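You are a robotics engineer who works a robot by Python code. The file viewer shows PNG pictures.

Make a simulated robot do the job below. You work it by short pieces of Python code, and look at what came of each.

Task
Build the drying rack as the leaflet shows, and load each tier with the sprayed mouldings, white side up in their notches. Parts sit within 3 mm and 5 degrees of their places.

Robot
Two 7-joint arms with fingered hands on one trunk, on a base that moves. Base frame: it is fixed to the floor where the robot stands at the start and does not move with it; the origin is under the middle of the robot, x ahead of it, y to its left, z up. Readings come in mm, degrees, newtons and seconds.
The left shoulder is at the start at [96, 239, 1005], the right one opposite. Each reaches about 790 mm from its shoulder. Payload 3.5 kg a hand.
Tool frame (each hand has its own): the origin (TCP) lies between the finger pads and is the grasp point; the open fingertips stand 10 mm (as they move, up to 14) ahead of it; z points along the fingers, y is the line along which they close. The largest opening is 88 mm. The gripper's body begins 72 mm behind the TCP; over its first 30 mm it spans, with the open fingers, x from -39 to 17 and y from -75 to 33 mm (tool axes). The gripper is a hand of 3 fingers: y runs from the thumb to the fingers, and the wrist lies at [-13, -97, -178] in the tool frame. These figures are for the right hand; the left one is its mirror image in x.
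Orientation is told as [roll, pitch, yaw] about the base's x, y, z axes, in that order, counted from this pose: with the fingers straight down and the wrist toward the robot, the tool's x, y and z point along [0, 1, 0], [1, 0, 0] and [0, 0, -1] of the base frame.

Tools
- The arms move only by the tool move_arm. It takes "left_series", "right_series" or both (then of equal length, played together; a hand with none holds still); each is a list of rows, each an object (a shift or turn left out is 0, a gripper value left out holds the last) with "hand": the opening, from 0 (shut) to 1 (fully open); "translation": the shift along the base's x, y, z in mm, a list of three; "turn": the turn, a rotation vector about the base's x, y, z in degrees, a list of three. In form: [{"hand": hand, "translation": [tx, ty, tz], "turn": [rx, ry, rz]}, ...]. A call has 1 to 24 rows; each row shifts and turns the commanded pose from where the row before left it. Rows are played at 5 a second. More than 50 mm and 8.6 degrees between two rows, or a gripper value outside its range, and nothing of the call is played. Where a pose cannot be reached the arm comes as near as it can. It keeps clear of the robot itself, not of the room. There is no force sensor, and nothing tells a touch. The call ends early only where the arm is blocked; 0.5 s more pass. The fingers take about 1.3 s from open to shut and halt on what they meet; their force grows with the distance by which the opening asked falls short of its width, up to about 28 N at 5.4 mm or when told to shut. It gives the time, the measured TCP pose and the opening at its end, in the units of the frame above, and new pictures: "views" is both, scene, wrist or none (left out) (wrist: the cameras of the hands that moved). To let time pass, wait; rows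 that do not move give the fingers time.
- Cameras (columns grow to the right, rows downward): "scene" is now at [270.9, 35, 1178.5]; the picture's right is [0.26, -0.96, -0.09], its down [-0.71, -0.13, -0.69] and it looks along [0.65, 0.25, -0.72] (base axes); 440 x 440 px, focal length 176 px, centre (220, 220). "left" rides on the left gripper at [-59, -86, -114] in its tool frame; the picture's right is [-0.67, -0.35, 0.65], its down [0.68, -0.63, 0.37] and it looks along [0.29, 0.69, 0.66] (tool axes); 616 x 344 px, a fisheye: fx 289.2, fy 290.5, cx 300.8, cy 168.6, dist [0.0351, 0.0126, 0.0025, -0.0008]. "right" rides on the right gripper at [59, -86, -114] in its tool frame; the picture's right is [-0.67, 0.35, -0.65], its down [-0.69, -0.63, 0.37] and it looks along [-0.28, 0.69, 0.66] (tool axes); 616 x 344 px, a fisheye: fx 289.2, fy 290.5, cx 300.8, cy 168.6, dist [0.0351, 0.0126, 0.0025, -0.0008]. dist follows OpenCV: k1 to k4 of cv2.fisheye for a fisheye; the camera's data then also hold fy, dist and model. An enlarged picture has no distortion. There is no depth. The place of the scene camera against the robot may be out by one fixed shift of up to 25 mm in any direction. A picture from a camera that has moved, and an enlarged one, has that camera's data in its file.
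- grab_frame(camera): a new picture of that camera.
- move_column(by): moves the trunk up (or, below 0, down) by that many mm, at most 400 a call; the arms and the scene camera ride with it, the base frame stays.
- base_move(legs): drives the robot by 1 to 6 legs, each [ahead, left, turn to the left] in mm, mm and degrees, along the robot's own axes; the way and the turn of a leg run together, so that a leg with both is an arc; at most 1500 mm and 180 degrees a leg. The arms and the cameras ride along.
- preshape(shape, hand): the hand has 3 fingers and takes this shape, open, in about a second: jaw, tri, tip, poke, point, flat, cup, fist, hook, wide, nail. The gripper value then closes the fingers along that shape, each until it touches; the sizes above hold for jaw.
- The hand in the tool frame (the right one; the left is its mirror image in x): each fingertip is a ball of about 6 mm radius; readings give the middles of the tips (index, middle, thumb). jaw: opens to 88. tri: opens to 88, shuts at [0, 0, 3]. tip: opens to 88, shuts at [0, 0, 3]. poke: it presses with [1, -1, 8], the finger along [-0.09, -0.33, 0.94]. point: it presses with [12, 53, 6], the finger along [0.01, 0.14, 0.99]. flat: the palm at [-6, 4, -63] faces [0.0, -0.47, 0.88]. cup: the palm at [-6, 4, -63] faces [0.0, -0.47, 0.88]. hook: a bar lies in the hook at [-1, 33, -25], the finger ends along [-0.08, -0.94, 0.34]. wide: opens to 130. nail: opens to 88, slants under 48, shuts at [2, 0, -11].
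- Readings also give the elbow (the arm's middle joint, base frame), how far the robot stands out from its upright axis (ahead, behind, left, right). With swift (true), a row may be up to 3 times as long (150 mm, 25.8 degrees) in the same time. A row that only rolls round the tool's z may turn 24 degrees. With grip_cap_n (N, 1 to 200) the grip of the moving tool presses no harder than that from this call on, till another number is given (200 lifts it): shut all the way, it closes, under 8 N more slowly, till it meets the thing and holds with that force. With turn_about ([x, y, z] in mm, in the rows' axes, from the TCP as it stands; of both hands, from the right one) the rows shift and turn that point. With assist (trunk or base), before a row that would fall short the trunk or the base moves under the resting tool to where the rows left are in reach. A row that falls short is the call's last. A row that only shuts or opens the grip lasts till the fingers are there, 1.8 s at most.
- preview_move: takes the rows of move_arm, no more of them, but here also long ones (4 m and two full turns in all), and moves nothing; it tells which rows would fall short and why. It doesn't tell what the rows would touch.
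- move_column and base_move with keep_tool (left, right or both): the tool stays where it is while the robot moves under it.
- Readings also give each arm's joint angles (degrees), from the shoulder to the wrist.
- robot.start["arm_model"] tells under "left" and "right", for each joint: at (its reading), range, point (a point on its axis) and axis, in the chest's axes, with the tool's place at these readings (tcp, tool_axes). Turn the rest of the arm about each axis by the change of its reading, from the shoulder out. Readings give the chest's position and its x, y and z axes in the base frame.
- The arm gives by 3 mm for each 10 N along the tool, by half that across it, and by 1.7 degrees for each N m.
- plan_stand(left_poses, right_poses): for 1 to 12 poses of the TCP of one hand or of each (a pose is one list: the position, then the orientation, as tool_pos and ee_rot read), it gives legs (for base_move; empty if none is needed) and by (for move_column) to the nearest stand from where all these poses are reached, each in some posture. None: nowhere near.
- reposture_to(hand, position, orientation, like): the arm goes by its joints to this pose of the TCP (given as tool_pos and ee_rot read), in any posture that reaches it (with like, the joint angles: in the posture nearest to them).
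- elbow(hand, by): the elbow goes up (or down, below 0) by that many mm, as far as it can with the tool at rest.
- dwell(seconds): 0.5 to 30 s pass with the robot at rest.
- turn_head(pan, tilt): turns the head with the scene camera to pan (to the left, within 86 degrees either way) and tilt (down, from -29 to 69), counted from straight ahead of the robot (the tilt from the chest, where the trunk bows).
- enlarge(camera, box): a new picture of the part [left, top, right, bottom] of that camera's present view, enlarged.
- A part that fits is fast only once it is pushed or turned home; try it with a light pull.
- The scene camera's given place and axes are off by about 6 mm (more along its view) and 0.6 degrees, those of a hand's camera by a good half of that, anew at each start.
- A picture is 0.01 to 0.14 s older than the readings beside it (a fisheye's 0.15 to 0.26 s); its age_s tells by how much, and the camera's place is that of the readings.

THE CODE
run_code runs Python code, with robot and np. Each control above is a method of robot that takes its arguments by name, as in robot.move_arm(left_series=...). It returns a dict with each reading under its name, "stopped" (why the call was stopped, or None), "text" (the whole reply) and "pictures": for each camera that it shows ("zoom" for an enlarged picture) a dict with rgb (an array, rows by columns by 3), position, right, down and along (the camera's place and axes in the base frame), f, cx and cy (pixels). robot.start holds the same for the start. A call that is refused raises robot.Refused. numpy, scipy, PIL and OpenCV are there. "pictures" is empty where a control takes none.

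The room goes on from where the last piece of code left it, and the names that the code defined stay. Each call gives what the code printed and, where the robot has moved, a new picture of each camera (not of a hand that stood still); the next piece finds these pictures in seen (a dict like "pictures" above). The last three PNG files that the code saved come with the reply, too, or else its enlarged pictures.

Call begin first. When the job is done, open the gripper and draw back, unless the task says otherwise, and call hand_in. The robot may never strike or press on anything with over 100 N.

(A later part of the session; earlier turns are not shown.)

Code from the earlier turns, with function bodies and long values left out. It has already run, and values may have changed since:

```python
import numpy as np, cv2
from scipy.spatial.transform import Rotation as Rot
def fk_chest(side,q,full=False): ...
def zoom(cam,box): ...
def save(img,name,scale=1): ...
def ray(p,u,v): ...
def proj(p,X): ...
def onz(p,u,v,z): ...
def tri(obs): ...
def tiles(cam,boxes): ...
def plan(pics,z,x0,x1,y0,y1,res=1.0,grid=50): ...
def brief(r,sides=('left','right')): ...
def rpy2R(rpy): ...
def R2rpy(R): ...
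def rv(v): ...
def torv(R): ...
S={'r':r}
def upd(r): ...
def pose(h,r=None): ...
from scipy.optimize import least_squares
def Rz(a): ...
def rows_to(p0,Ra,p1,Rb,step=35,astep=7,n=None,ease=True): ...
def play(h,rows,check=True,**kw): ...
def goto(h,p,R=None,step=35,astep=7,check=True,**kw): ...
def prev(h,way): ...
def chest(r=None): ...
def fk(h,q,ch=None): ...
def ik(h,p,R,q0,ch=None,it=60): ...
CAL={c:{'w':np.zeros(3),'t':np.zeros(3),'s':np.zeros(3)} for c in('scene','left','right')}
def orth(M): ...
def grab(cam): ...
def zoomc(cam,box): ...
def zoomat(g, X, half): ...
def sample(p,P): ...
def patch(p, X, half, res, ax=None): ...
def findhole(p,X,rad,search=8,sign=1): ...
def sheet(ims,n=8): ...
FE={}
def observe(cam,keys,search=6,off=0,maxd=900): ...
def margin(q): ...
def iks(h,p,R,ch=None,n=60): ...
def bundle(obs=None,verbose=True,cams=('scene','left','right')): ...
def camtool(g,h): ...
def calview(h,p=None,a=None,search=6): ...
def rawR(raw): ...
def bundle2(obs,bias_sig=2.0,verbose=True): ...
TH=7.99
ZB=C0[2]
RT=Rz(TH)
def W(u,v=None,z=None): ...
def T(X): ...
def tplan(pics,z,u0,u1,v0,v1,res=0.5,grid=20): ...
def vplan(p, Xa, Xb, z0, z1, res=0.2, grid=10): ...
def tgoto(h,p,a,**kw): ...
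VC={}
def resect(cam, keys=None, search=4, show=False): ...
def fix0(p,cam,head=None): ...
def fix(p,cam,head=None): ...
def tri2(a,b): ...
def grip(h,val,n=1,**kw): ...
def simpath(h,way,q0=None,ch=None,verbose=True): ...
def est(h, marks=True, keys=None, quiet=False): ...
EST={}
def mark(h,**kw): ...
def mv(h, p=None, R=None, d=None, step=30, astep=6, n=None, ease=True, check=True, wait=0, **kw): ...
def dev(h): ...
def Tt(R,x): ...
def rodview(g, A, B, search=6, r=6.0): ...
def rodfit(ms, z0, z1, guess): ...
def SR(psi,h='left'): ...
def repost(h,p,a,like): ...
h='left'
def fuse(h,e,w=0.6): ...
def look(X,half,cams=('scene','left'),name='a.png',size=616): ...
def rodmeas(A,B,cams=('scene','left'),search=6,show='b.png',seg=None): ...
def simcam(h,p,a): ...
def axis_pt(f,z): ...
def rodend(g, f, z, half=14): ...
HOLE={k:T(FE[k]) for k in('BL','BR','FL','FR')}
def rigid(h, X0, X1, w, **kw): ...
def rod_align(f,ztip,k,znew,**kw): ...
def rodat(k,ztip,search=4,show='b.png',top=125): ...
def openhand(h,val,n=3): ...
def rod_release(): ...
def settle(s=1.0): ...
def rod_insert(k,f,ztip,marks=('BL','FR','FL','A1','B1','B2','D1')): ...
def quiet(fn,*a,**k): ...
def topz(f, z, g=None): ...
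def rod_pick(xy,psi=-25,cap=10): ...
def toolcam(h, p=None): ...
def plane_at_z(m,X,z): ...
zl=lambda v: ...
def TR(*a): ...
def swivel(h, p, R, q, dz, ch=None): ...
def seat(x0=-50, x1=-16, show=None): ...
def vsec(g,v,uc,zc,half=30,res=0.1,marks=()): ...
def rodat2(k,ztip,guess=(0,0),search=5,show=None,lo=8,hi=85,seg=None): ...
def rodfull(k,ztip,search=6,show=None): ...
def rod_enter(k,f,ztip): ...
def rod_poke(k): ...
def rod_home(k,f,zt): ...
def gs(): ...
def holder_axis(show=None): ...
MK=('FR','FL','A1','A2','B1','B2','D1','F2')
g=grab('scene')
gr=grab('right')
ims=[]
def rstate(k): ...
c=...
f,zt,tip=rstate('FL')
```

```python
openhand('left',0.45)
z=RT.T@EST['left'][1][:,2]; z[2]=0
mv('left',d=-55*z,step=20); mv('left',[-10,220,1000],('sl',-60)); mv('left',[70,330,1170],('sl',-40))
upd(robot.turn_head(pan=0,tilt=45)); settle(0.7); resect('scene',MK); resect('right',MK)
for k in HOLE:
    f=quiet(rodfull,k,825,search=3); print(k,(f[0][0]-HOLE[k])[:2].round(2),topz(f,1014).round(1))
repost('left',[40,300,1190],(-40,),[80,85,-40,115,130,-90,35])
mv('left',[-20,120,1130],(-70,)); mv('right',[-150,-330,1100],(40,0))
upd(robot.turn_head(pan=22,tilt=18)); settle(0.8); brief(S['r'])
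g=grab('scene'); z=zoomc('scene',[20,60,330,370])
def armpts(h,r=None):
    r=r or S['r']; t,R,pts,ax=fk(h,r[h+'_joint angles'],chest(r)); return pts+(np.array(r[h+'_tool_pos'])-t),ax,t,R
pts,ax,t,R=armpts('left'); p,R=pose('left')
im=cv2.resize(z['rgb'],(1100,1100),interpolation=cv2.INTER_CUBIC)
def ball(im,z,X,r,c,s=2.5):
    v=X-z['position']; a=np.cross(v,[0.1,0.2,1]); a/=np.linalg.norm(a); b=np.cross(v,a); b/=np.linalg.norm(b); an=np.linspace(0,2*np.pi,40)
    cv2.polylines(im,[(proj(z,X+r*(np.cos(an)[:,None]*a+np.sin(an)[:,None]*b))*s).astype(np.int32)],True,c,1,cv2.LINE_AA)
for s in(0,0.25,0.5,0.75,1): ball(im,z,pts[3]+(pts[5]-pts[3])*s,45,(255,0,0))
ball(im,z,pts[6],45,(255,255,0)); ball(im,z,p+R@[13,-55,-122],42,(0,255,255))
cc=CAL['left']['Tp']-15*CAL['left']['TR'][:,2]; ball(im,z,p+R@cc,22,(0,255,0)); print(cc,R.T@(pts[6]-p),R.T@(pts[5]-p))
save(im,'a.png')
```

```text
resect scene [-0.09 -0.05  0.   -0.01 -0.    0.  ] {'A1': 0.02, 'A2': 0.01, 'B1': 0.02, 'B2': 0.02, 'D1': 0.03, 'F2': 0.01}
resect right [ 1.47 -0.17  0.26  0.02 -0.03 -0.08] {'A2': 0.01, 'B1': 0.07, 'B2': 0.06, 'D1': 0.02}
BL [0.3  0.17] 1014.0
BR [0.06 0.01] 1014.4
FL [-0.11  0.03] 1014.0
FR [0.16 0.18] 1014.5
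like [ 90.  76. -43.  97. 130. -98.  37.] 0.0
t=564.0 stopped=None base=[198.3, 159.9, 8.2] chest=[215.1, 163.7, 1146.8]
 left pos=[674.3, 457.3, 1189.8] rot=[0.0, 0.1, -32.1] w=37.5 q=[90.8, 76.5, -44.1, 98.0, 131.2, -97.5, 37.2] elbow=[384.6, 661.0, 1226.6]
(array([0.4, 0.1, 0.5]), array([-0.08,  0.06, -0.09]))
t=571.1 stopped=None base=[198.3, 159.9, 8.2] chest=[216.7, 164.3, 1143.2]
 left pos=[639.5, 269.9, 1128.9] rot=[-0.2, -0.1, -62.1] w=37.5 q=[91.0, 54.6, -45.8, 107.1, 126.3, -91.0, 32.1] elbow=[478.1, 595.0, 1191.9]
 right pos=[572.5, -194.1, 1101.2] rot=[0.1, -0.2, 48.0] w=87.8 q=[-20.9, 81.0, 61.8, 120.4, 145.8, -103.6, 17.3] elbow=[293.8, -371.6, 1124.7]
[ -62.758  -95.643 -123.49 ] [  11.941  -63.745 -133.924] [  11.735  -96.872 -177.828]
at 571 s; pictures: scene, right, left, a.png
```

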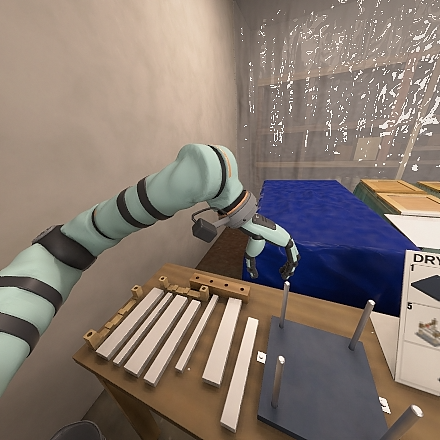

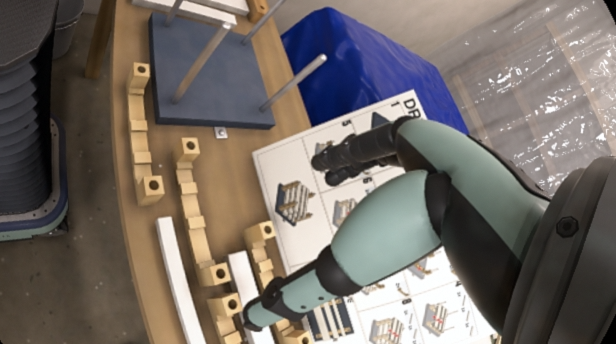

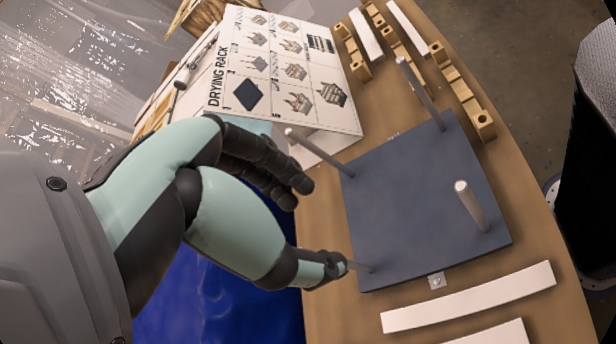

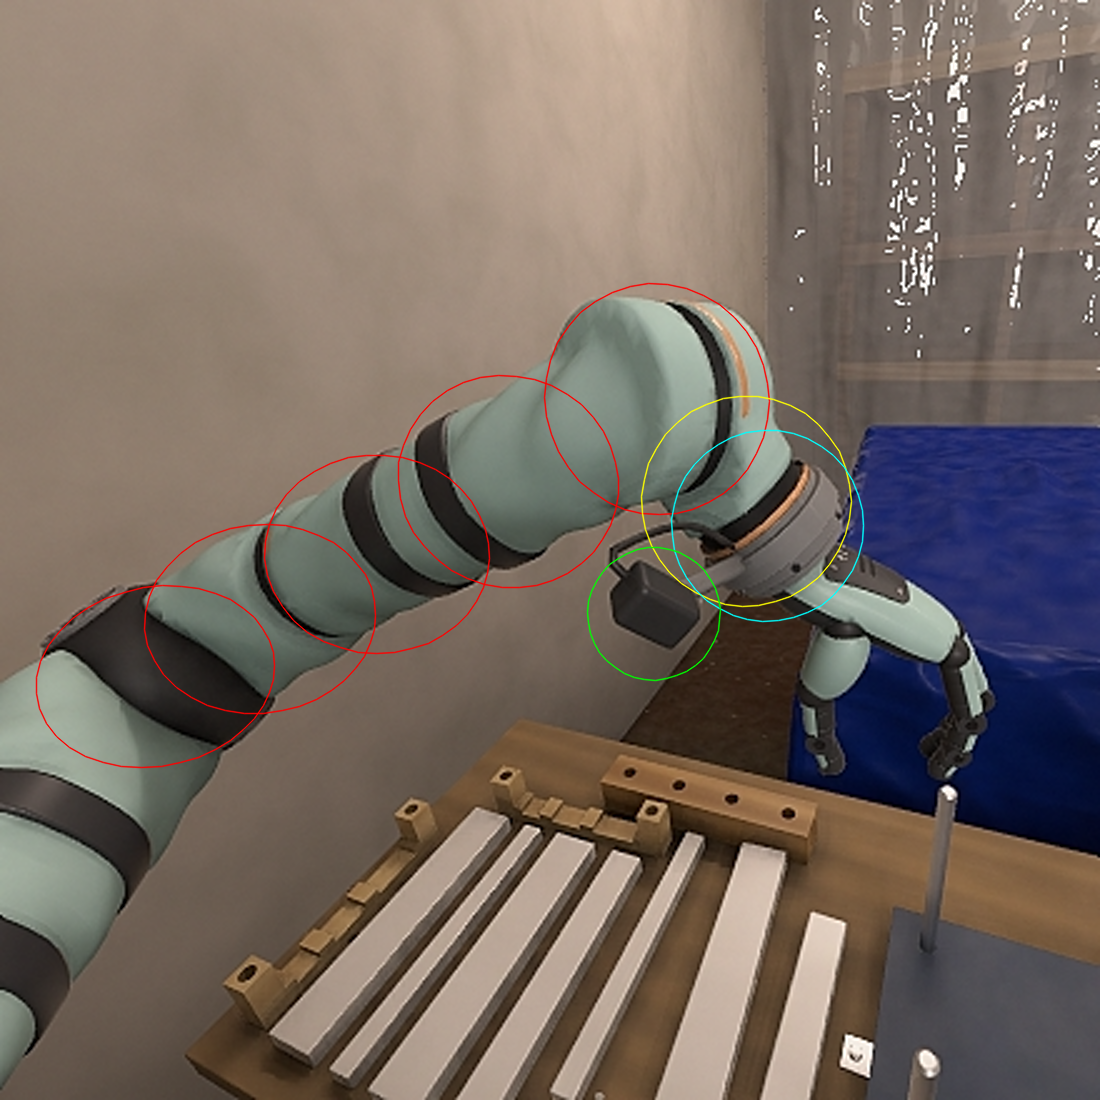

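```python
def extrude(prof,w):
    E=[];n=len(prof);P=np.array(prof,float)
    N=[np.array([(P[(i+1)%n]-P[i])[1],-(P[(i+1)%n]-P[i])[0]]) for i in range(n)]; N=[a/np.linalg.norm(a) for a in N]
    f=lambda a:np.array([a[0],0,a[1]])
    for i in range(n):
        a,b=P[i],P[(i+1)%n]
        for s in(-1,1): E.append((f(a)+[0,s*w/2,0],f(b)+[0,s*w/2,0],f(N[i]),np.array([0,s,0.]),True))
        d0=P[i]-P[i-1];d1=b-a; cvx=d0[0]*d1[1]-d0[1]*d1[0]>0
        E.append((f(a)-[0,w/2,0],f(a)+[0,w/2,0],f(N[i-1]),f(N[i]),cvx))
    return E
def mkmodel(E,boxes,circles=(),ds=2.5,skip=1.8):
    pts=[];tan=[];n1=[];n2=[];cv=[]
    for a,b,na,nb,c in E:
        L=np.linalg.norm(b-a); d=(b-a)/L; k=max(1,int((L-2*skip)/(ds if L<60 else 1.6*ds)))
        for s in (np.linspace(skip,L-skip,k) if k>1 else [L/2]): pts.append(a+s*d);tan.append(d);n1.append(na);n2.append(nb);cv.append(c)
    for c,r,nn in circles:
        for a in np.linspace(0,2*np.pi,24,endpoint=False):
            pts.append(np.array(c)+r*np.array([np.cos(a),np.sin(a),0]));tan.append([-np.sin(a),np.cos(a),0]);n1.append(nn);n2.append(nn);cv.append(True)
    return dict(P=np.array(pts),D=np.array(tan),N1=np.array(n1,float),N2=np.array(n2,float),cv=np.array(cv),boxes=np.array(boxes,float),E=E)
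PROF=[(-99.9,0),(99.9,0),(99.9,50),(75.9,50),(75.9,18),(66.8,18),(66.8,11),(44.5,11),(44.5,18),(28.8,18),(28.8,11),(-5.2,11),(-5.2,18),(-21,18),(-21,11),(-68,11),(-68,18),(-75.9,18),(-75.9,50),(-99.9,50)]
COMB=mkmodel(extrude(PROF,24),[[(a,-12,0),(b,12,c)] for a,b,c in((-99.9,99.9,11),(-99.9,-75.9,50),(75.9,99.9,50),(-76,-68,18),(-21,-5.2,18),(28.8,44.5,18),(66.8,76,18))],[((s*87.9,0,50),6.68,(0,0,1)) for s in(-1,1)])
COMB['tiles']=[([-60,0,22],62),([60,0,22],62)]; COMB['kind']='comb'
def moulding(w,t,L=239.8,ins=0.4):
    m=mkmodel(extrude([(-L/2+ins,ins),(L/2-ins,ins),(L/2-ins,t-ins),(-L/2+ins,t-ins)],w-2*ins),[[(-L/2+ins,-w/2+ins,ins),(L/2-ins,w/2-ins,t-ins)]],skip=3)
    m['tiles']=[([-70,0,t/2],70),([70,0,t/2],70)]; m['w']=w;m['t']=t;m['kind']='mould'; return m
def raybox(O,Dv,boxes,tmax):
    hit=np.zeros(len(O),bool); inv=1/np.where(np.abs(Dv)<1e-9,1e-9,Dv)
    for lo,hi in boxes:
        t1=(lo+0.15-O)*inv;t2=(hi-0.15-O)*inv; tn=np.minimum(t1,t2).max(1);tf=np.maximum(t1,t2).min(1)
        hit|=(tf>np.maximum(tn,0.3))&(tn<tmax)
    return hit
def handballs(h,p,R,tips=None,cam=True):
    s=1 if h=='left' else -1; tp=np.array(tips if tips is not None else S['r'][h+'_fingertips'],float); yf=(tp[0,1]+tp[1,1])/2; yt=tp[2,1]
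    B=[]
    def seg(a,b,ra,rb,n):
        for k in np.linspace(0,1,n): B.append(np.r_[np.array(a)*(1-k)+np.array(b)*k,ra*(1-k)+rb*k])
    for x0,x1 in((-5,-8),(9,16)):
        kn=[x1*s*0.9,23+0.45*yf,-25]; seg([x0*s,yf,3],kn,7,9,6); seg(kn,[x1*s,24,-62],9,10,5)
    kt=[0,-27+0.33*yt,-37]; seg([0,yt,2.5],kt,7.5,11,7); seg(kt,[0,-26,-74],13,13,4)
    seg([5*s,14,-70],[10*s,-35,-102],20,24,5); B.append([12*s,-52,-118,38]); B.append([12*s,-64,-134,42]); B.append([12*s,-97,-178,50])
    if cam: B.append([-62*s,-95,-123,20]); B.append([-38*s,-75,-122,13])
    B=np.array(B,float); B[:,:3]=p+B[:,:3]@R.T; return B
def armballs(h,p,R,pts,tips=None):
    B=[np.r_[pts[3]+(pts[5]-pts[3])*k,40 if k>0.1 else 52] for k in np.linspace(0,1,12)]+[np.r_[pts[1]+(pts[3]-pts[1])*k,52] for k in np.linspace(0.3,1,6)]
    return np.vstack([handballs(h,p,R,tips),B])
def occluders(cam):
    B=[]
    for hh in('left','right'):
        p,R=pose(hh); b=armballs(hh,p,R,armpts(hh)[0])
        if hh==cam: b=handballs(hh,p,R,cam=False)[:-2]; b[-1,3]=30
        B.append(b)
    return np.vstack(B)
PLACED=[]   # (model,p,R) of things that may hide others
def fitobj(M,p,R,cams,dof=(1,1,1,1,1,1),rng0=5.0,show='b.png',views=None,ret=False,prior=(4,3),ignore=None,tiles=None):
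    p=np.array(p,float); R=R.copy(); p0,R0_=p.copy(),R.copy()
    if views is None:
        views=[]
        for c in cams:
            g=grab(c); occ=occluders(c)
            for X,hf in (tiles or M['tiles']):
                z=zoomat(g,p+R@np.array(X,float),hf*(1 if c=='scene' else 0.85))
                if z is not None: z['occ']=occ; views.append(z)
    for z in views: z['f32']=cv2.GaussianBlur(z['rgb'].astype(np.float32),(0,0),0.9)
    free=np.where(dof)[0]
    for rg in (rng0,rng0*0.6,rng0*0.35,1.0,0.7,0.7):
        data=[]
        for z in views:
            o=R.T@(z['position']-p); V=o-M['P']; dist=np.linalg.norm(V,axis=1); V/=dist[:,None]
            f1=(V*M['N1']).sum(1);f2=(V*M['N2']).sum(1)
            vis=np.where(M['cv'],np.maximum(f1,f2)>0.1,np.minimum(f1,f2)>0.15)&~(M['cv']&(np.minimum(f1,f2)>0)&(np.minimum(f1,f2)<0.1))
            vis&=~raybox(M['P'],V,M['boxes'],1e4)
            X=p+M['P']@R.T; Vw=V@R.T
            if 'mask' not in z:
                m=np.ones(len(X),bool)
                for b in z['occ']:
                    t=np.clip(((b[:3]-X)*Vw).sum(1),0,dist); m&=np.linalg.norm(X+Vw*t[:,None]-b[:3],axis=1)>b[3]+1.5
                for (M2,p2,R2) in PLACED:
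                    if ignore is not None and np.linalg.norm(p2-ignore)<1: continue
                    m&=~raybox((X-p2)@R2,Vw@R2,M2['boxes'],1e4)
                z['mask']=m
            vis&=z['mask']
            uv=proj(z,X); tn=proj(z,X+0.2*M['D']@R.T)-uv; ln=np.linalg.norm(tn,axis=1); tn/=ln[:,None]; nr=np.c_[-tn[:,1],tn[:,0]]
            sc=z['f']/((X-z['position'])@z['along']); H=z['rgb'].shape[0]; mg=rg*sc+4
            vis&=(uv>mg[:,None]).all(1)&(uv<H-mg[:,None]).all(1)&(ln/0.2>0.25*sc)&(sc>0)
            I=np.where(vis)[0]
            if len(I)==0: z['dbg']=None; continue
            ts=np.linspace(-1,1,61)[None,:]*np.maximum(rg*sc[I],2.5)[:,None]
            gr=0
            for a in(-1,0,1):
                Q=uv[I,None,:]+ts[...,None]*nr[I,None,:]+(a*0.6*sc[I])[:,None,None]*tn[I,None,:]-0.5
                def sm(Q): return np.log(cv2.remap(z['f32'],Q[...,0].astype(np.float32),Q[...,1].astype(np.float32),cv2.INTER_LINEAR)+40)
                gr=gr+(sm(Q+nr[I,None,:])-sm(Q-nr[I,None,:]))/3
            G=np.linalg.norm(gr,axis=2); pk=np.zeros_like(G,bool); pk[:,1:-1]=(G[:,1:-1]>=G[:,:-2])&(G[:,1:-1]>=G[:,2:])
            Sg=np.where(pk,np.minimum(G,0.25)**0.7*np.exp(-0.5*(np.linspace(-1,1,61)/0.8)**2),0); j=Sg.argmax(1); ar=np.arange(len(I)); st=G[ar,j]; ok=(Sg.max(1)>0)&(st>0.025)
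            tgt=uv[I]+ts[ar,j][:,None]*nr[I]
            data.append((z,M['P'][I][ok],tgt[ok],nr[I][ok],sc[I][ok],np.minimum(st[ok]/0.12,1))); z['dbg']=(uv[I],tgt,ok)
        def res(x,raw=False):
            y=np.zeros(6);y[free]=x; pp=p+RT@y[:3];RR=rv(RT@y[3:])@R; out=[]
            for z,P,tg,nr,sc,w in data:
                e=((proj(z,pp+P@RR.T)-tg)*nr).sum(1)/sc if len(P) else np.zeros(0)
                out.append(e if raw else e*np.sqrt(w))
            if raw: return out
            return np.concatenate(out+[0.1*(pp-p0)/prior[0],0.1*torv(RR@R0_.T)/prior[1]])
        f=least_squares(res,np.zeros(len(free)),loss='cauchy',f_scale=max(0.2,rg*0.2)); es=res(f.x,True)
        y=np.zeros(6);y[free]=f.x; p=p+RT@y[:3];R=rv(RT@y[3:])@R
    info=[(d[0]['cam'][0],len(e),round(float(np.median(np.abs(e))),2)) for d,e in zip(data,es) if len(e)]
    try: sd=0.3*np.sqrt(np.diag(np.linalg.inv(f.jac.T@f.jac)))
    except Exception: sd=None
    S['fit']=(info,sd)
    if show:
        ims=[]
        for z in views:
            im=cv2.resize(z['rgb'],(500,500),interpolation=cv2.INTER_AREA); k=500/z['rgb'].shape[0]
            if z['dbg'] is not None:
                for a,o in zip(z['dbg'][0],z['dbg'][2]): cv2.circle(im,(int((a[0]*k-0.5)*16),int((a[1]*k-0.5)*16)),14,(0,255,0) if o else (255,0,0),-1,cv2.LINE_AA,4)
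            ims.append(im)
        save(sheet(ims,min(len(ims),3 if len(ims)>4 else 2)),show)
    return (p,R,views) if ret else (p,R)
def OP(u,v,z,yaw): return W(u,v,z),Rz(TH+yaw)
def pstr(p,R):
    e=Rot.from_matrix(RT.T@R).as_euler('xyz',degrees=True); return 'p=%s roll %.2f pitch %.2f yaw %.2f'%(T(p).round(2),*e)
ZT=819.9
OBJ={}
for c,sg in zip('ABCDEF',(1,-1,-1,-1,-1,-1)):
    a,b=T(FE[c+'1']),T(FE[c+'2']); d=(b-a)*sg; m=(a+b)/2
    OBJ[c]=(COMB,)+OP(m[0],m[1],ZT,np.degrees(np.arctan2(d[1],d[0])))
mv('left',[-60,300,1150],(-40,)); mv('right',[-190,-400,1150],(10,0))
upd(robot.turn_head(pan=-42,tilt=42)); settle(0.8)
MKR=('A1','A2','B1','B2','C1','C2','D1','D2'); resect('scene',MKR); resect('right',MKR)
M,p,R=OBJ['B']; print(pstr(p,R))
p2,R2=fitobj(M,p+np.array([2,-1.5,1]),rv([1,1,1.5])@R,('scene','right')); print(pstr(p2,R2),S['fit'])
g=grab('scene'); save(tplan([zoomat(g,W(u,v,838),110) for u in(0,-130) for v in(-500,-330,-160)],838,-190,70,-620,-20,0.5,20),'a.png')
```

```text
resect scene [-0.12 -0.   -0.    0.    0.01 -0.01] {'A1': 0.01, 'A2': 0.04, 'B1': 0.01, 'B2': 0.04, 'C1': 0.07, 'C2': 0.01, 'D1': 0.04, 'D2': 0.08}
resect right [-0.37  0.43  0.83 -0.04  0.06  0.08] {'A1': 0.06, 'A2': 0.02, 'B1': 0.08, 'B2': 0.09, 'C1': 0.14, 'D1': 0.1, 'D2': 0.24}
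p=[ -84.93 -261.72  819.9 ] roll 0.00 pitch 0.00 yaw 90.00
p=[ -84.89 -261.68  819.83] roll -0.06 pitch 0.01 yaw 90.01 ([('s', 324, 0.12), ('s', 329, 0.11), ('r', 233, 0.11), ('r', 270, 0.1)], array([0.04 , 0.028, 0.059, 0.046, 0.064, 0.025]))
at 577 s; pictures: scene, right, left, b.png, a.png
```

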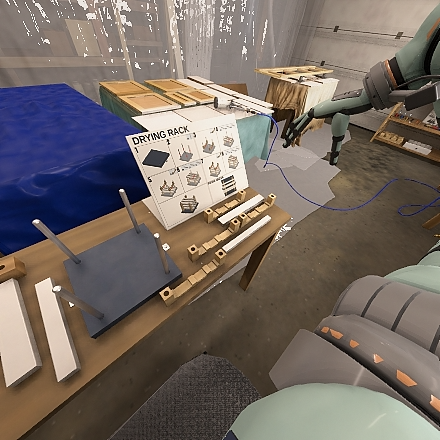

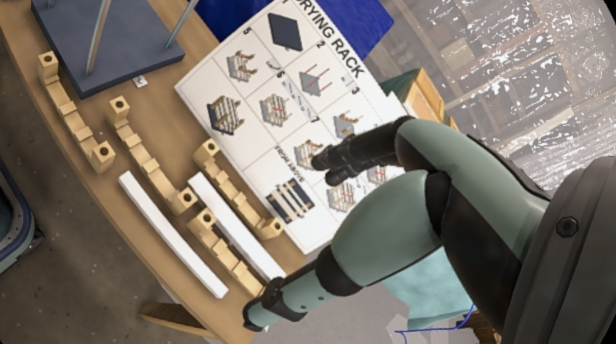

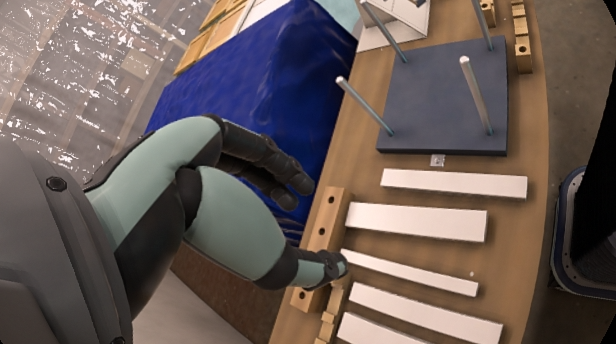

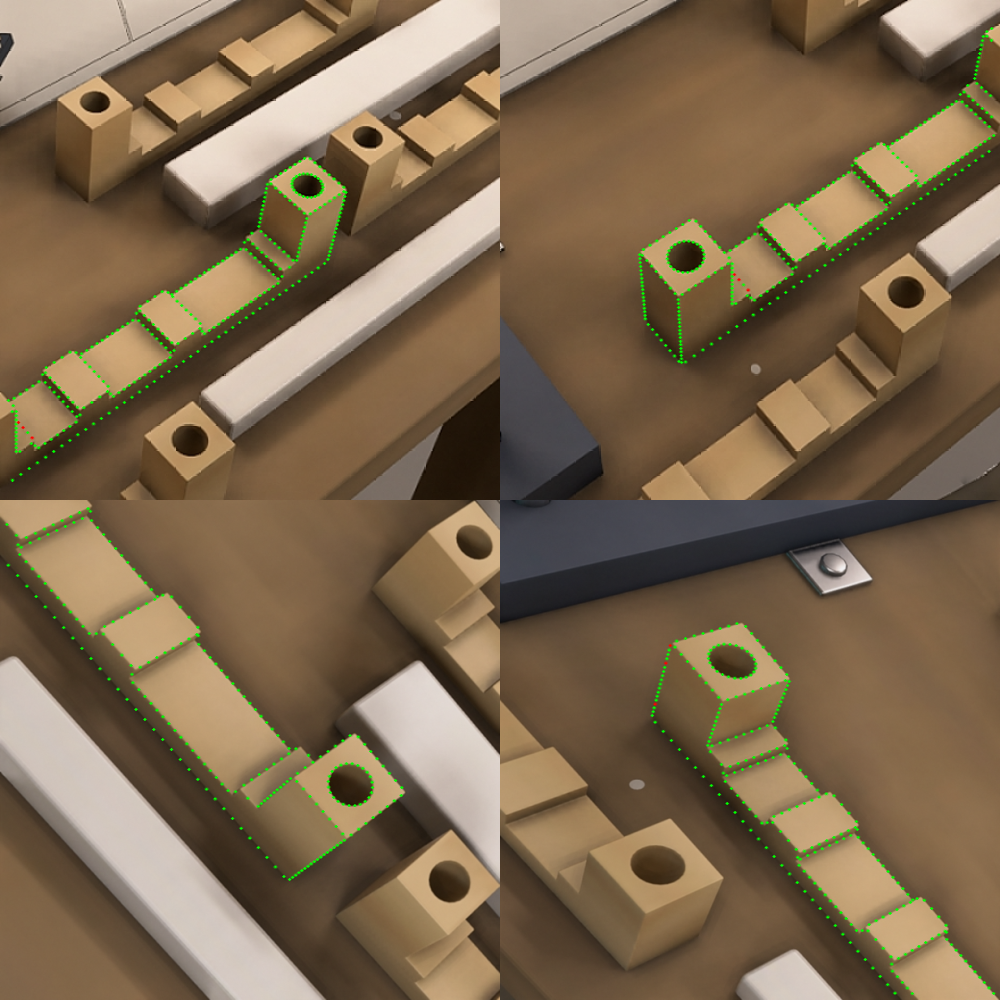

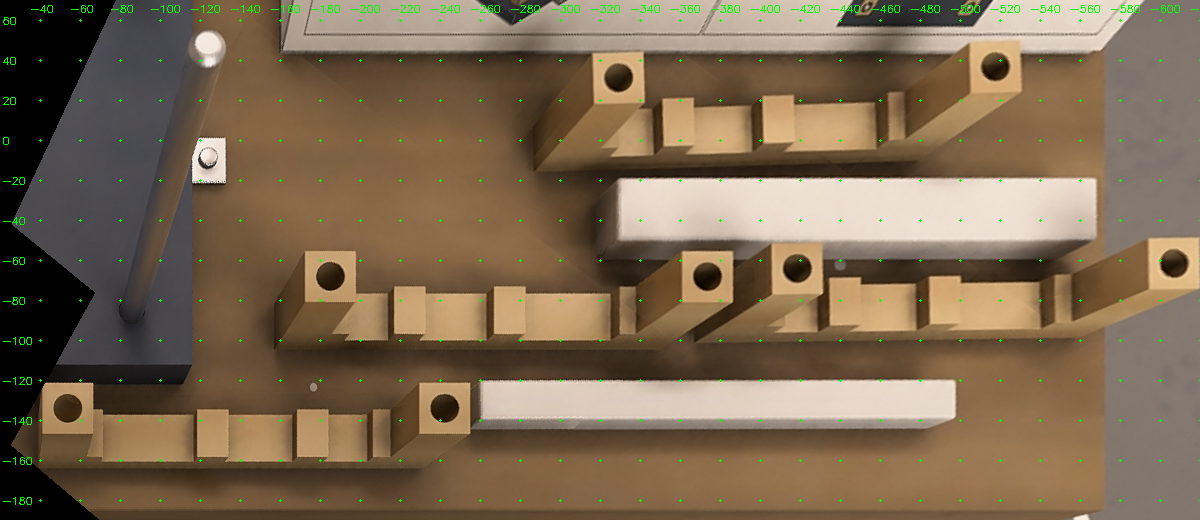

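```python
for c in 'ABCD':
    M,p,R=OBJ[c]; p,R=fitobj(M,p,R,('scene','right'),dof=(1,1,0,0,0,1),rng0=2.5,show=None); OBJ[c]=(M,p,R); print(c,pstr(p,R),S['fit'][0])
PLACED[:]=[OBJ[c] for c in 'ABCD']
for name,(u,v),ws,ts in (('M8',(-128.5,-380),(19,20),(14,15,16,17,18)),('M9',(-34.5,-448),(31,32),(17,18,19))):
    vs=None
    for w in ws:
        for t in ts:
            M=moulding(w,t); p,R,vs=fitobj(M,*OP(u,v,ZT,90),('scene','right'),dof=(1,1,0,0,0,1),rng0=3,show=None,views=None if vs is None else [{k:a for k,a in z.items() if k!='mask'} for z in vs],ret=True)
            print(name,w,t,pstr(p,R),S['fit'][0])
g=grab('scene'); gr=grab('right')
save(np.hstack([cv2.resize(zoomat(g,W(-130,-270,830),30)['rgb'],(616,616)),zoomat(gr,W(-130,-490,830),25)['rgb']]),'a.png')
```

```text
A p=[-146.37 -139.31  819.9 ] roll 0.00 pitch 0.00 yaw -89.98 [('s', 223, 0.1), ('s', 285, 0.1), ('r', 305, 0.12), ('r', 284, 0.15)]
B p=[ -84.96 -261.61  819.9 ] roll 0.00 pitch 0.00 yaw 90.01 [('s', 322, 0.12), ('s', 324, 0.12), ('r', 236, 0.09), ('r', 270, 0.11)]
C p=[ -79.86 -479.09  819.9 ] roll 0.00 pitch 0.00 yaw 90.77 [('s', 407, 0.14), ('s', 410, 0.14), ('r', 152, 0.07), ('r', 230, 0.11)]
D p=[  10.34 -396.01  819.9 ] roll 0.00 pitch 0.00 yaw 91.69 [('s', 397, 0.14), ('s', 409, 0.18), ('r', 252, 0.12), ('r', 197, 0.12)]
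M8 19 14 p=[-128.76 -381.44  819.9 ] roll 0.00 pitch 0.00 yaw 90.16 [('s', 115, 0.12), ('s', 107, 0.12), ('r', 81, 0.02), ('r', 78, 0.04)]
M8 19 15 p=[-128.82 -381.13  819.9 ] roll 0.00 pitch 0.00 yaw 90.15 [('s', 126, 0.04), ('s', 114, 0.04), ('r', 92, 0.09), ('r', 87, 0.04)]
M8 19 16 p=[-128.79 -380.67  819.9 ] roll 0.00 pitch 0.00 yaw 90.19 [('s', 164, 0.4), ('s', 160, 0.39), ('r', 91, 0.04), ('r', 88, 0.04)]
M8 19 17 p=[-128.81 -380.39  819.9 ] roll 0.00 pitch 0.00 yaw 90.15 [('s', 165, 0.53), ('s', 160, 0.55), ('r', 108, 0.1), ('r', 120, 0.41)]
M8 19 18 p=[-128.74 -379.97  819.9 ] roll 0.00 pitch 0.00 yaw 90.13 [('s', 149, 0.1), ('s', 142, 0.1), ('r', 103, 0.19), ('r', 90, 0.09)]
M8 20 14 p=[-128.23 -381.39  819.9 ] roll 0.00 pitch 0.00 yaw 90.15 [('s', 163, 0.14), ('s', 160, 0.18), ('r', 93, 0.06), ('r', 104, 0.09)]
M8 20 15 p=[-128.23 -381.09  819.9 ] roll 0.00 pitch 0.00 yaw 90.16 [('s', 164, 0.13), ('s', 162, 0.13), ('r', 115, 0.09), ('r', 117, 0.09)]
M8 20 16 p=[-128.32 -380.67  819.9 ] roll 0.00 pitch 0.00 yaw 90.17 [('s', 164, 0.04), ('s', 162, 0.07), ('r', 114, 0.05), ('r', 118, 0.02)]
M8 20 17 p=[-128.62 -380.28  819.9 ] roll 0.00 pitch 0.00 yaw 90.21 [('s', 165, 0.3), ('s', 162, 0.3), ('r', 114, 0.14), ('r', 119, 0.12)]
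M8 20 18 p=[-129.11 -379.63  819.9 ] roll 0.00 pitch 0.00 yaw 90.19 [('s', 165, 0.36), ('s', 162, 0.28), ('r', 114, 0.05), ('r', 119, 0.05)]
M9 31 17 p=[ -34.69 -448.95  819.9 ] roll 0.00 pitch 0.00 yaw 89.98 [('s', 114, 0.2), ('s', 114, 0.15), ('r', 77, 0.06), ('r', 70, 0.11)]
M9 31 18 p=[ -34.77 -448.79  819.9 ] roll 0.00 pitch 0.00 yaw 90.02 [('s', 164, 0.2), ('s', 172, 0.24), ('r', 76, 0.04), ('r', 71, 0.04)]
M9 31 19 p=[ -34.9 -447.9  819.9] roll 0.00 pitch 0.00 yaw 90.12 [('s', 163, 0.45), ('s', 172, 0.5), ('r', 96, 0.14), ('r', 74, 0.13)]
M9 32 17 p=[ -33.89 -448.98  819.9 ] roll 0.00 pitch 0.00 yaw 89.84 [('s', 163, 0.35), ('s', 174, 0.3), ('r', 99, 0.23), ('r', 104, 0.25)]
M9 32 18 p=[ -34.16 -448.8   819.9 ] roll 0.00 pitch 0.00 yaw 90.02 [('s', 164, 0.15), ('s', 174, 0.2), ('r', 110, 0.1), ('r', 106, 0.12)]
M9 32 19 p=[ -34.55 -447.89  819.9 ] roll 0.00 pitch 0.00 yaw 90.04 [('s', 163, 0.18), ('s', 174, 0.15), ('r', 108, 0.07), ('r', 107, 0.05)]
at 577 s; pictures: a.png
```

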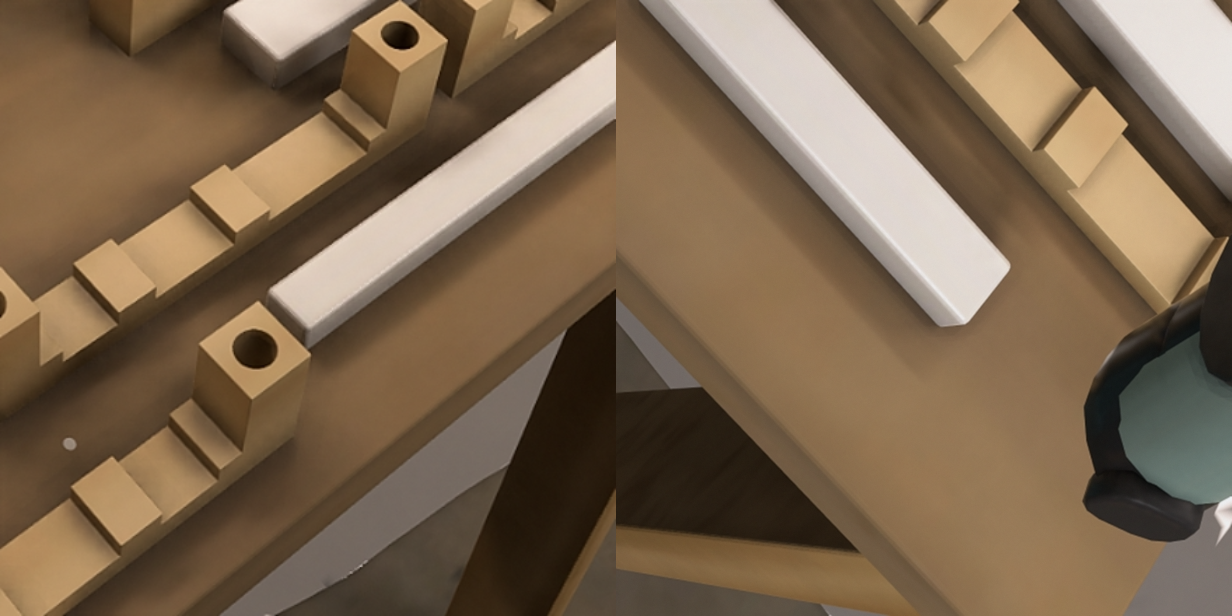

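```python
MN,MM,MW=moulding(20,16),moulding(32,18.2),moulding(45,18.2)
OBJ['M8']=(MN,)+OP(-128.3,-380.7,ZT,90.15); OBJ['M9']=(MM,)+OP(-34.25,-448.6,ZT,90.02)
for n,M,u,v,yaw in (('M1',MW,-30,534,0),('M2',MN,-30,479,0),('M3',MW,-30,427.3,0),('M4',MM,-30,368,0),('M5',MN,15.5,314.5,-0.3),('M6',MW,22,234.3,3.2),('M7',MM,-30,167,0)): OBJ[n]=(M,)+OP(u,v,ZT,yaw)
def standT(r=None):
    b=(r or S['r'])['robot x, y, heading']; return np.r_[T([b[0],b[1],0])[:2],b[2]-TH]
def chest_at(u,v,hd=0,dz=0):
    c,Rc=chest(); b=S['r']['robot x, y, heading']; Rb=Rz(b[2]); loc=Rb.T@(c-[b[0],b[1],0]); Rn=Rz(TH+hd)
    return W(u,v,0)+Rn@loc+[0,0,dz],Rn@Rb.T@Rc
def boxdist(X,M,p,R):
    L=(X-p)@R; return np.min([np.linalg.norm(np.maximum(np.maximum(lo-L,L-hi),0),axis=1) for lo,hi in M['boxes']],axis=0)
def clear(B,skip=()):
    X=T(B[:,:3]); r=B[:,3]; out={}
    for k,hh in HOLE.items():
        d=np.hypot(np.maximum(np.hypot(X[:,0]-hh[0],X[:,1]-hh[1])-6,0),np.maximum(X[:,2]-1014,0))-r; out[k]=d
    a=np.array([52,831.]);b=np.array([204,1085.]); t=np.clip(((X[:,[0,2]]-a)@(b-a))/((b-a)@(b-a)),0,1)
    out['leaf']=np.sqrt(np.linalg.norm(X[:,[0,2]]-a-t[:,None]*(b-a),axis=1)**2+np.maximum(np.maximum(X[:,1]+163,-580-X[:,1]),0)**2)-r
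    bx=lambda lo,hi:np.linalg.norm(np.maximum(np.maximum(np.array(lo)-X,X-np.array(hi)),0),axis=1)-r
    out['table']=bx((-178,-585,780),(225,610,ZT)); out['plate']=bx((-118,-115,800),(118,115,ZB)); out['block']=bx((148,200,800),(192,430,860))
    out['wall']=960-X[:,1]-r
    for k,(M,p,R) in OBJ.items(): out[k]=boxdist(B[:,:3],M,p,R)-r
    return {k:(round(float(d.min()),1),int(d.argmin())) for k,d in out.items() if k not in skip}
def tipsfor(h,w):
    s=1 if h=='left' else -1; return [[-5*s,w/2+6,3],[9*s,w/2+6,3],[0,-w/2-6.5,2]]
def simc(h,way,q0=None,ch=None,w=36,skip=(),lim=25):
    q=np.array(q0 if q0 is not None else S['r'][h+'_joint angles'],float)
    for i,(p,a) in enumerate(way):
        p=W(p);R=TR(*a)
        if i==0 and q0 is not None: q,_=ik(h,p,R,q,ch)
        p0,Ra=fk(h,q,ch)[:2]; wv=torv(R@Ra.T); worst=0; cl={}
        for s in np.linspace(0,1,11)[1:]:
            pp,RR=p0+(p-p0)*s,rv(wv*s)@Ra; q,e=ik(h,pp,RR,q,ch); worst=max(worst,e); pts=fk(h,q,ch)[2]
            for k,d in clear(armballs(h,pp,RR,pts,tipsfor(h,w)),skip).items():
                if d[0]<cl.get(k,(lim,))[0]: cl[k]=d
        print(T(p).round(),a if not isinstance(a[0],np.ndarray) else '',q.round(),'err %.1f'%worst,'m %d'%margin(q),'elb',T(pts[3]).round(),cl)
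    return q
print(standT())
for st in ((-500,-20),(-540,-20)):
    ch=chest_at(*st); print(st,'right A')
    simc('right',[([-146,-139,950],(0,)),([-146,-139,831],(0,)),([-146,-139,1050],(0,)),([0,-85,1050],(90,)),([0,-85,855],(90,))],q0=[80,45,-70,110,80,-90,100],ch=ch,skip=('A','table'))
    print('left place')
    simc('left',[([-60,0,1050],(-45,)),([0,85,1050],(-90,)),([0,85,855],(-90,))],q0=[80,45,-60,100,110,-90,40],ch=ch)
ch=chest_at(-520,-200); print('left B')
simc('left',[([-85,-262,1060],(0,)),([-85,-262,831],(0,))],q0=[90,30,-70,110,80,-90,110],ch=ch,skip=('B','table'))
```

```text
[-472.002   72.306    0.21 ]
(-500, -20) right A
[-146. -139.  950.] (0,) [  58.   43.  -46.  144.  116. -164.  158.] err 16.2 m 0 elb [-198. -404. 1015.] {}
[-146. -139.  831.] (0,) [  28.   36.  -48.  139.   53. -130.  112.] err 0.3 m 4 elb [-318. -408.  904.] {'B': (7.6, 16), 'plate': (9.5, 3)}
[-146. -139. 1050.] (0,) [  79.   50.  -40.  144.  144. -164.  169.] err 17.1 m 0 elb [-165. -407. 1130.] {'plate': (13.3, 0), 'B': (10.1, 16)}
[   0.  -85. 1050.] (90,) [  67.   13.   -1.   91.  139. -164.   39.] err 0.0 m 0 elb [-157. -264. 1011.] {}
[  0. -85. 855.] (90,) [  48.  -16.   23.   87.   86. -160.   -9.] err 0.0 m 3 elb [-251. -152.  923.] {'plate': (1.1, 0)}
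left place
[ -60.   -0. 1050.] (-45,) [ 89.  52. -57. 120.  99. -87.  70.] err 0.0 m 23 elb [-158.  357. 1171.] {}
[  -0.   85. 1050.] (-90,) [ 78.  53. -44.  93. 136. -96.  -6.] err 0.0 m 28 elb [-172.  380. 1131.] {}
[ -0.  85. 855.] (-90,) [ 57.  44. -45.  90. 114. -82. -23.] err 0.0 m 50 elb [-202.  372. 1016.] {'plate': (1.1, 22)}
(-540, -20) right A
[-146. -139.  950.] (0,) [  84.   60.  -75.  142.   86. -112.  137.] err 0.0 m 2 elb [-224. -437. 1156.] {}
[-146. -139.  831.] (0,) [  68.   53.  -84.  134.   59. -105.  134.] err 0.0 m 10 elb [-236. -433. 1066.] {'B': (8.3, 16), 'plate': (9.5, 3)}
[-146. -139. 1050.] (0,) [  99.   66.  -66.  140.  108. -113.  133.] err 0.0 m 3 elb [-237. -439. 1229.] {'plate': (13.3, 0), 'B': (10.1, 16)}
[   0.  -85. 1050.] (90,) [  82.   42.  -42.   79.  132. -101.   -7.] err 0.0 m 32 elb [-184. -363. 1123.] {}
[  0. -85. 855.] (90,) [ 62.  33. -43.  75. 111. -87. -25.] err 0.0 m 52 elb [-216. -355. 1010.] {'plate': (1.1, 0)}
left place
[ -60.   -0. 1050.] (-45,) [ 88.  50. -56. 111.  99. -86.  62.] err 0.0 m 32 elb [-193.  348. 1164.] {}
[  -0.   85. 1050.] (-90,) [  81.   48.  -44.   81.  136. -100.  -11.] err 0.0 m 27 elb [-197.  354. 1132.] {}
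[ -0.  85. 855.] (-90,) [ 61.  40. -45.  77. 116. -85. -29.] err 0.0 m 47 elb [-224.  345. 1021.] {'plate': (1.1, 22)}
left B
[ -85. -262. 1060.] (0,) [ 112.   30.  -74.  108.  108. -115.  139.] err 0.0 m 33 elb [-155.   37. 1247.] {}
[ -85. -262.  831.] (0,) [  87.   20.  -90.  102.   72. -104.  141.] err 0.0 m 30 elb [-149.   25. 1088.] {'A': (13.9, 29), 'M8': (-0.3, 23)}
at 577 s; pictures: none, as the robot has not moved
```

```python
PLATE=mkmodel(extrude([(-117.9,ZT),(117.9,ZT),(117.9,ZB),(-117.9,ZB)],229.8),[[(-117.9,-114.9,ZT),(117.9,114.9,ZB)]],ds=4)
def static_model(g,extra=()):
    o=T(g['position']); P=[PLATE['P']];D=[PLATE['D']];N1=[PLATE['N1']];N2=[PLATE['N2']];cv=[PLATE['cv']]
    keep=PLATE['P'][:,2]>ZB-1; P,D,N1,N2,cv=[[a[0][keep]] for a in(P,D,N1,N2,cv)]
    for k,hh in HOLE.items():
        v=o-hh; v[2]=0; L=np.linalg.norm(v); v/=L; n=np.array([-v[1],v[0],0]); zs=np.arange(852,1010,4.)
        for s in(-1,1):
            P.append(np.c_[np.tile((hh+5.97*s*n+36/L*v)[:2],(len(zs),1)),zs]); D.append(np.tile([0,0,1.],(len(zs),1))); N1.append(np.tile(v,(len(zs),1))); N2.append(N1[-1]); cv.append(np.ones(len(zs),bool))
    for M,p,R in extra:
        Q=RT.T@R; m=M['P'][:,2]>1; oo=R.T@(g['position']-p); V=oo-M['P']; V/=np.linalg.norm(V,axis=1)[:,None]; m&=~raybox(M['P'],V,M['boxes'],1e4)
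        P.append(T(p+M['P'][m]@R.T)); D.append(M['D'][m]@Q.T); N1.append(M['N1'][m]@Q.T); N2.append(M['N2'][m]@Q.T); cv.append(M['cv'][m])
    return dict(P=np.vstack(P)-o,D=np.vstack(D),N1=np.vstack(N1),N2=np.vstack(N2),cv=np.concatenate(cv),boxes=PLATE['boxes']-o),o
def resect2(cam,extra=(),show=None,tiles=None,hide=(),verbose=True):
    VC.pop(cam,None); g=grab(cam); M,o=static_model(g,extra)
    if tiles is None: tiles=[([hh[0],hh[1],930],105) for hh in HOLE.values()]+[([-100,0,844],110)]
    sv=list(PLACED); PLACED.extend(hide)
    try: p,R=fitobj(M,g['position'],RT,(cam,),rng0=2.5,show=show,prior=(0.15,0.015),tiles=[(np.array(X,float)-o,hf) for X,hf in tiles])
    except Exception as ex: print('resect2 failed',cam,repr(ex)); return None
    finally: PLACED[:]=sv
    Q=R@RT.T; Rc=rawR(g); x=np.r_[-Q.T@(p-g['position']),torv(Rc.T@Q.T@Rc)]
    VC[cam]=(g['raw']['position'].copy(),x)
    if verbose: print('resect2',cam,x.round(2),S['fit'][0])
    return x
PLACED[:]=[OBJ[c] for c in OBJ]
upd(robot.turn_head(pan=0,tilt=42))
r=upd(robot.base_move(legs=[[-105,-55,0]])); print(standT())
repost('right',[-150,-260,1170],(20,),[90,70,-60,115,115,-100,80])
settle(0.8)
resect('scene',MKR); resect2('scene',show='b.png'); resect('left',MKR+('F1','F2')); resect2('left',show='a.png'); resect('right',MKR); resect2('right')
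```

```text
[-577.277   20.132   -0.19 ]
like [ 86.  99. -44. 120. 129. -90.  57.] 0.0
t=584.2 stopped=None base=[101.6, 93.7, 7.8] chest=[119.2, 97.0, 1143.0]
 right pos=[563.5, -124.3, 1170.6] rot=[-0.1, 0.0, 28.3] w=87.8 q=[84.1, 100.6, -40.6, 121.0, 130.0, -90.2, 55.6] elbow=[317.7, -394.0, 1246.6]
(array([ 0.2,  0.7, -0. ]), array([-0.09, -0.03,  0.31]))
resect scene [0.13 0.08 0.06 0.   0.   0.01] {'A1': 0.02, 'A2': 0.1, 'B1': 0.03, 'B2': 0.11, 'C1': 0.11, 'C2': 0.05, 'D1': 0.07, 'D2': 0.01}
resect2 scene [-1.15 -0.22 -0.03  0.25 -0.   -0.01] [('s', 132, 0.17), ('s', 131, 0.19), ('s', 182, 0.14), ('s', 186, 0.17), ('s', 173, 0.13)]
resect left [ 0.09 -0.36  0.41  0.05 -0.01 -0.02] {'A1': 0.01, 'A2': 0.03, 'B1': 0.04}
resect2 left [-1.42 -0.17 -1.31  0.18 -0.22 -0.09] [('l', 97, 0.12), ('l', 97, 0.06), ('l', 178, 0.11), ('l', 107, 0.11), ('l', 128, 0.08)]
resect right [ 0.61 -0.47  0.47 -0.02  0.09 -0.01] {'A1': 0.04, 'A2': 0.08, 'B1': 0.04, 'B2': 0.1, 'D1': 0.04, 'D2': 0.11}
resect2 right [ 0.78 -0.6   0.57 -0.01  0.07  0.01] [('r', 97, 0.11), ('r', 96, 0.11), ('r', 123, 0.12), ('r', 177, 0.09), ('r', 151, 0.13)]
at 586 s; pictures: scene, right, left, b.png, a.png
```

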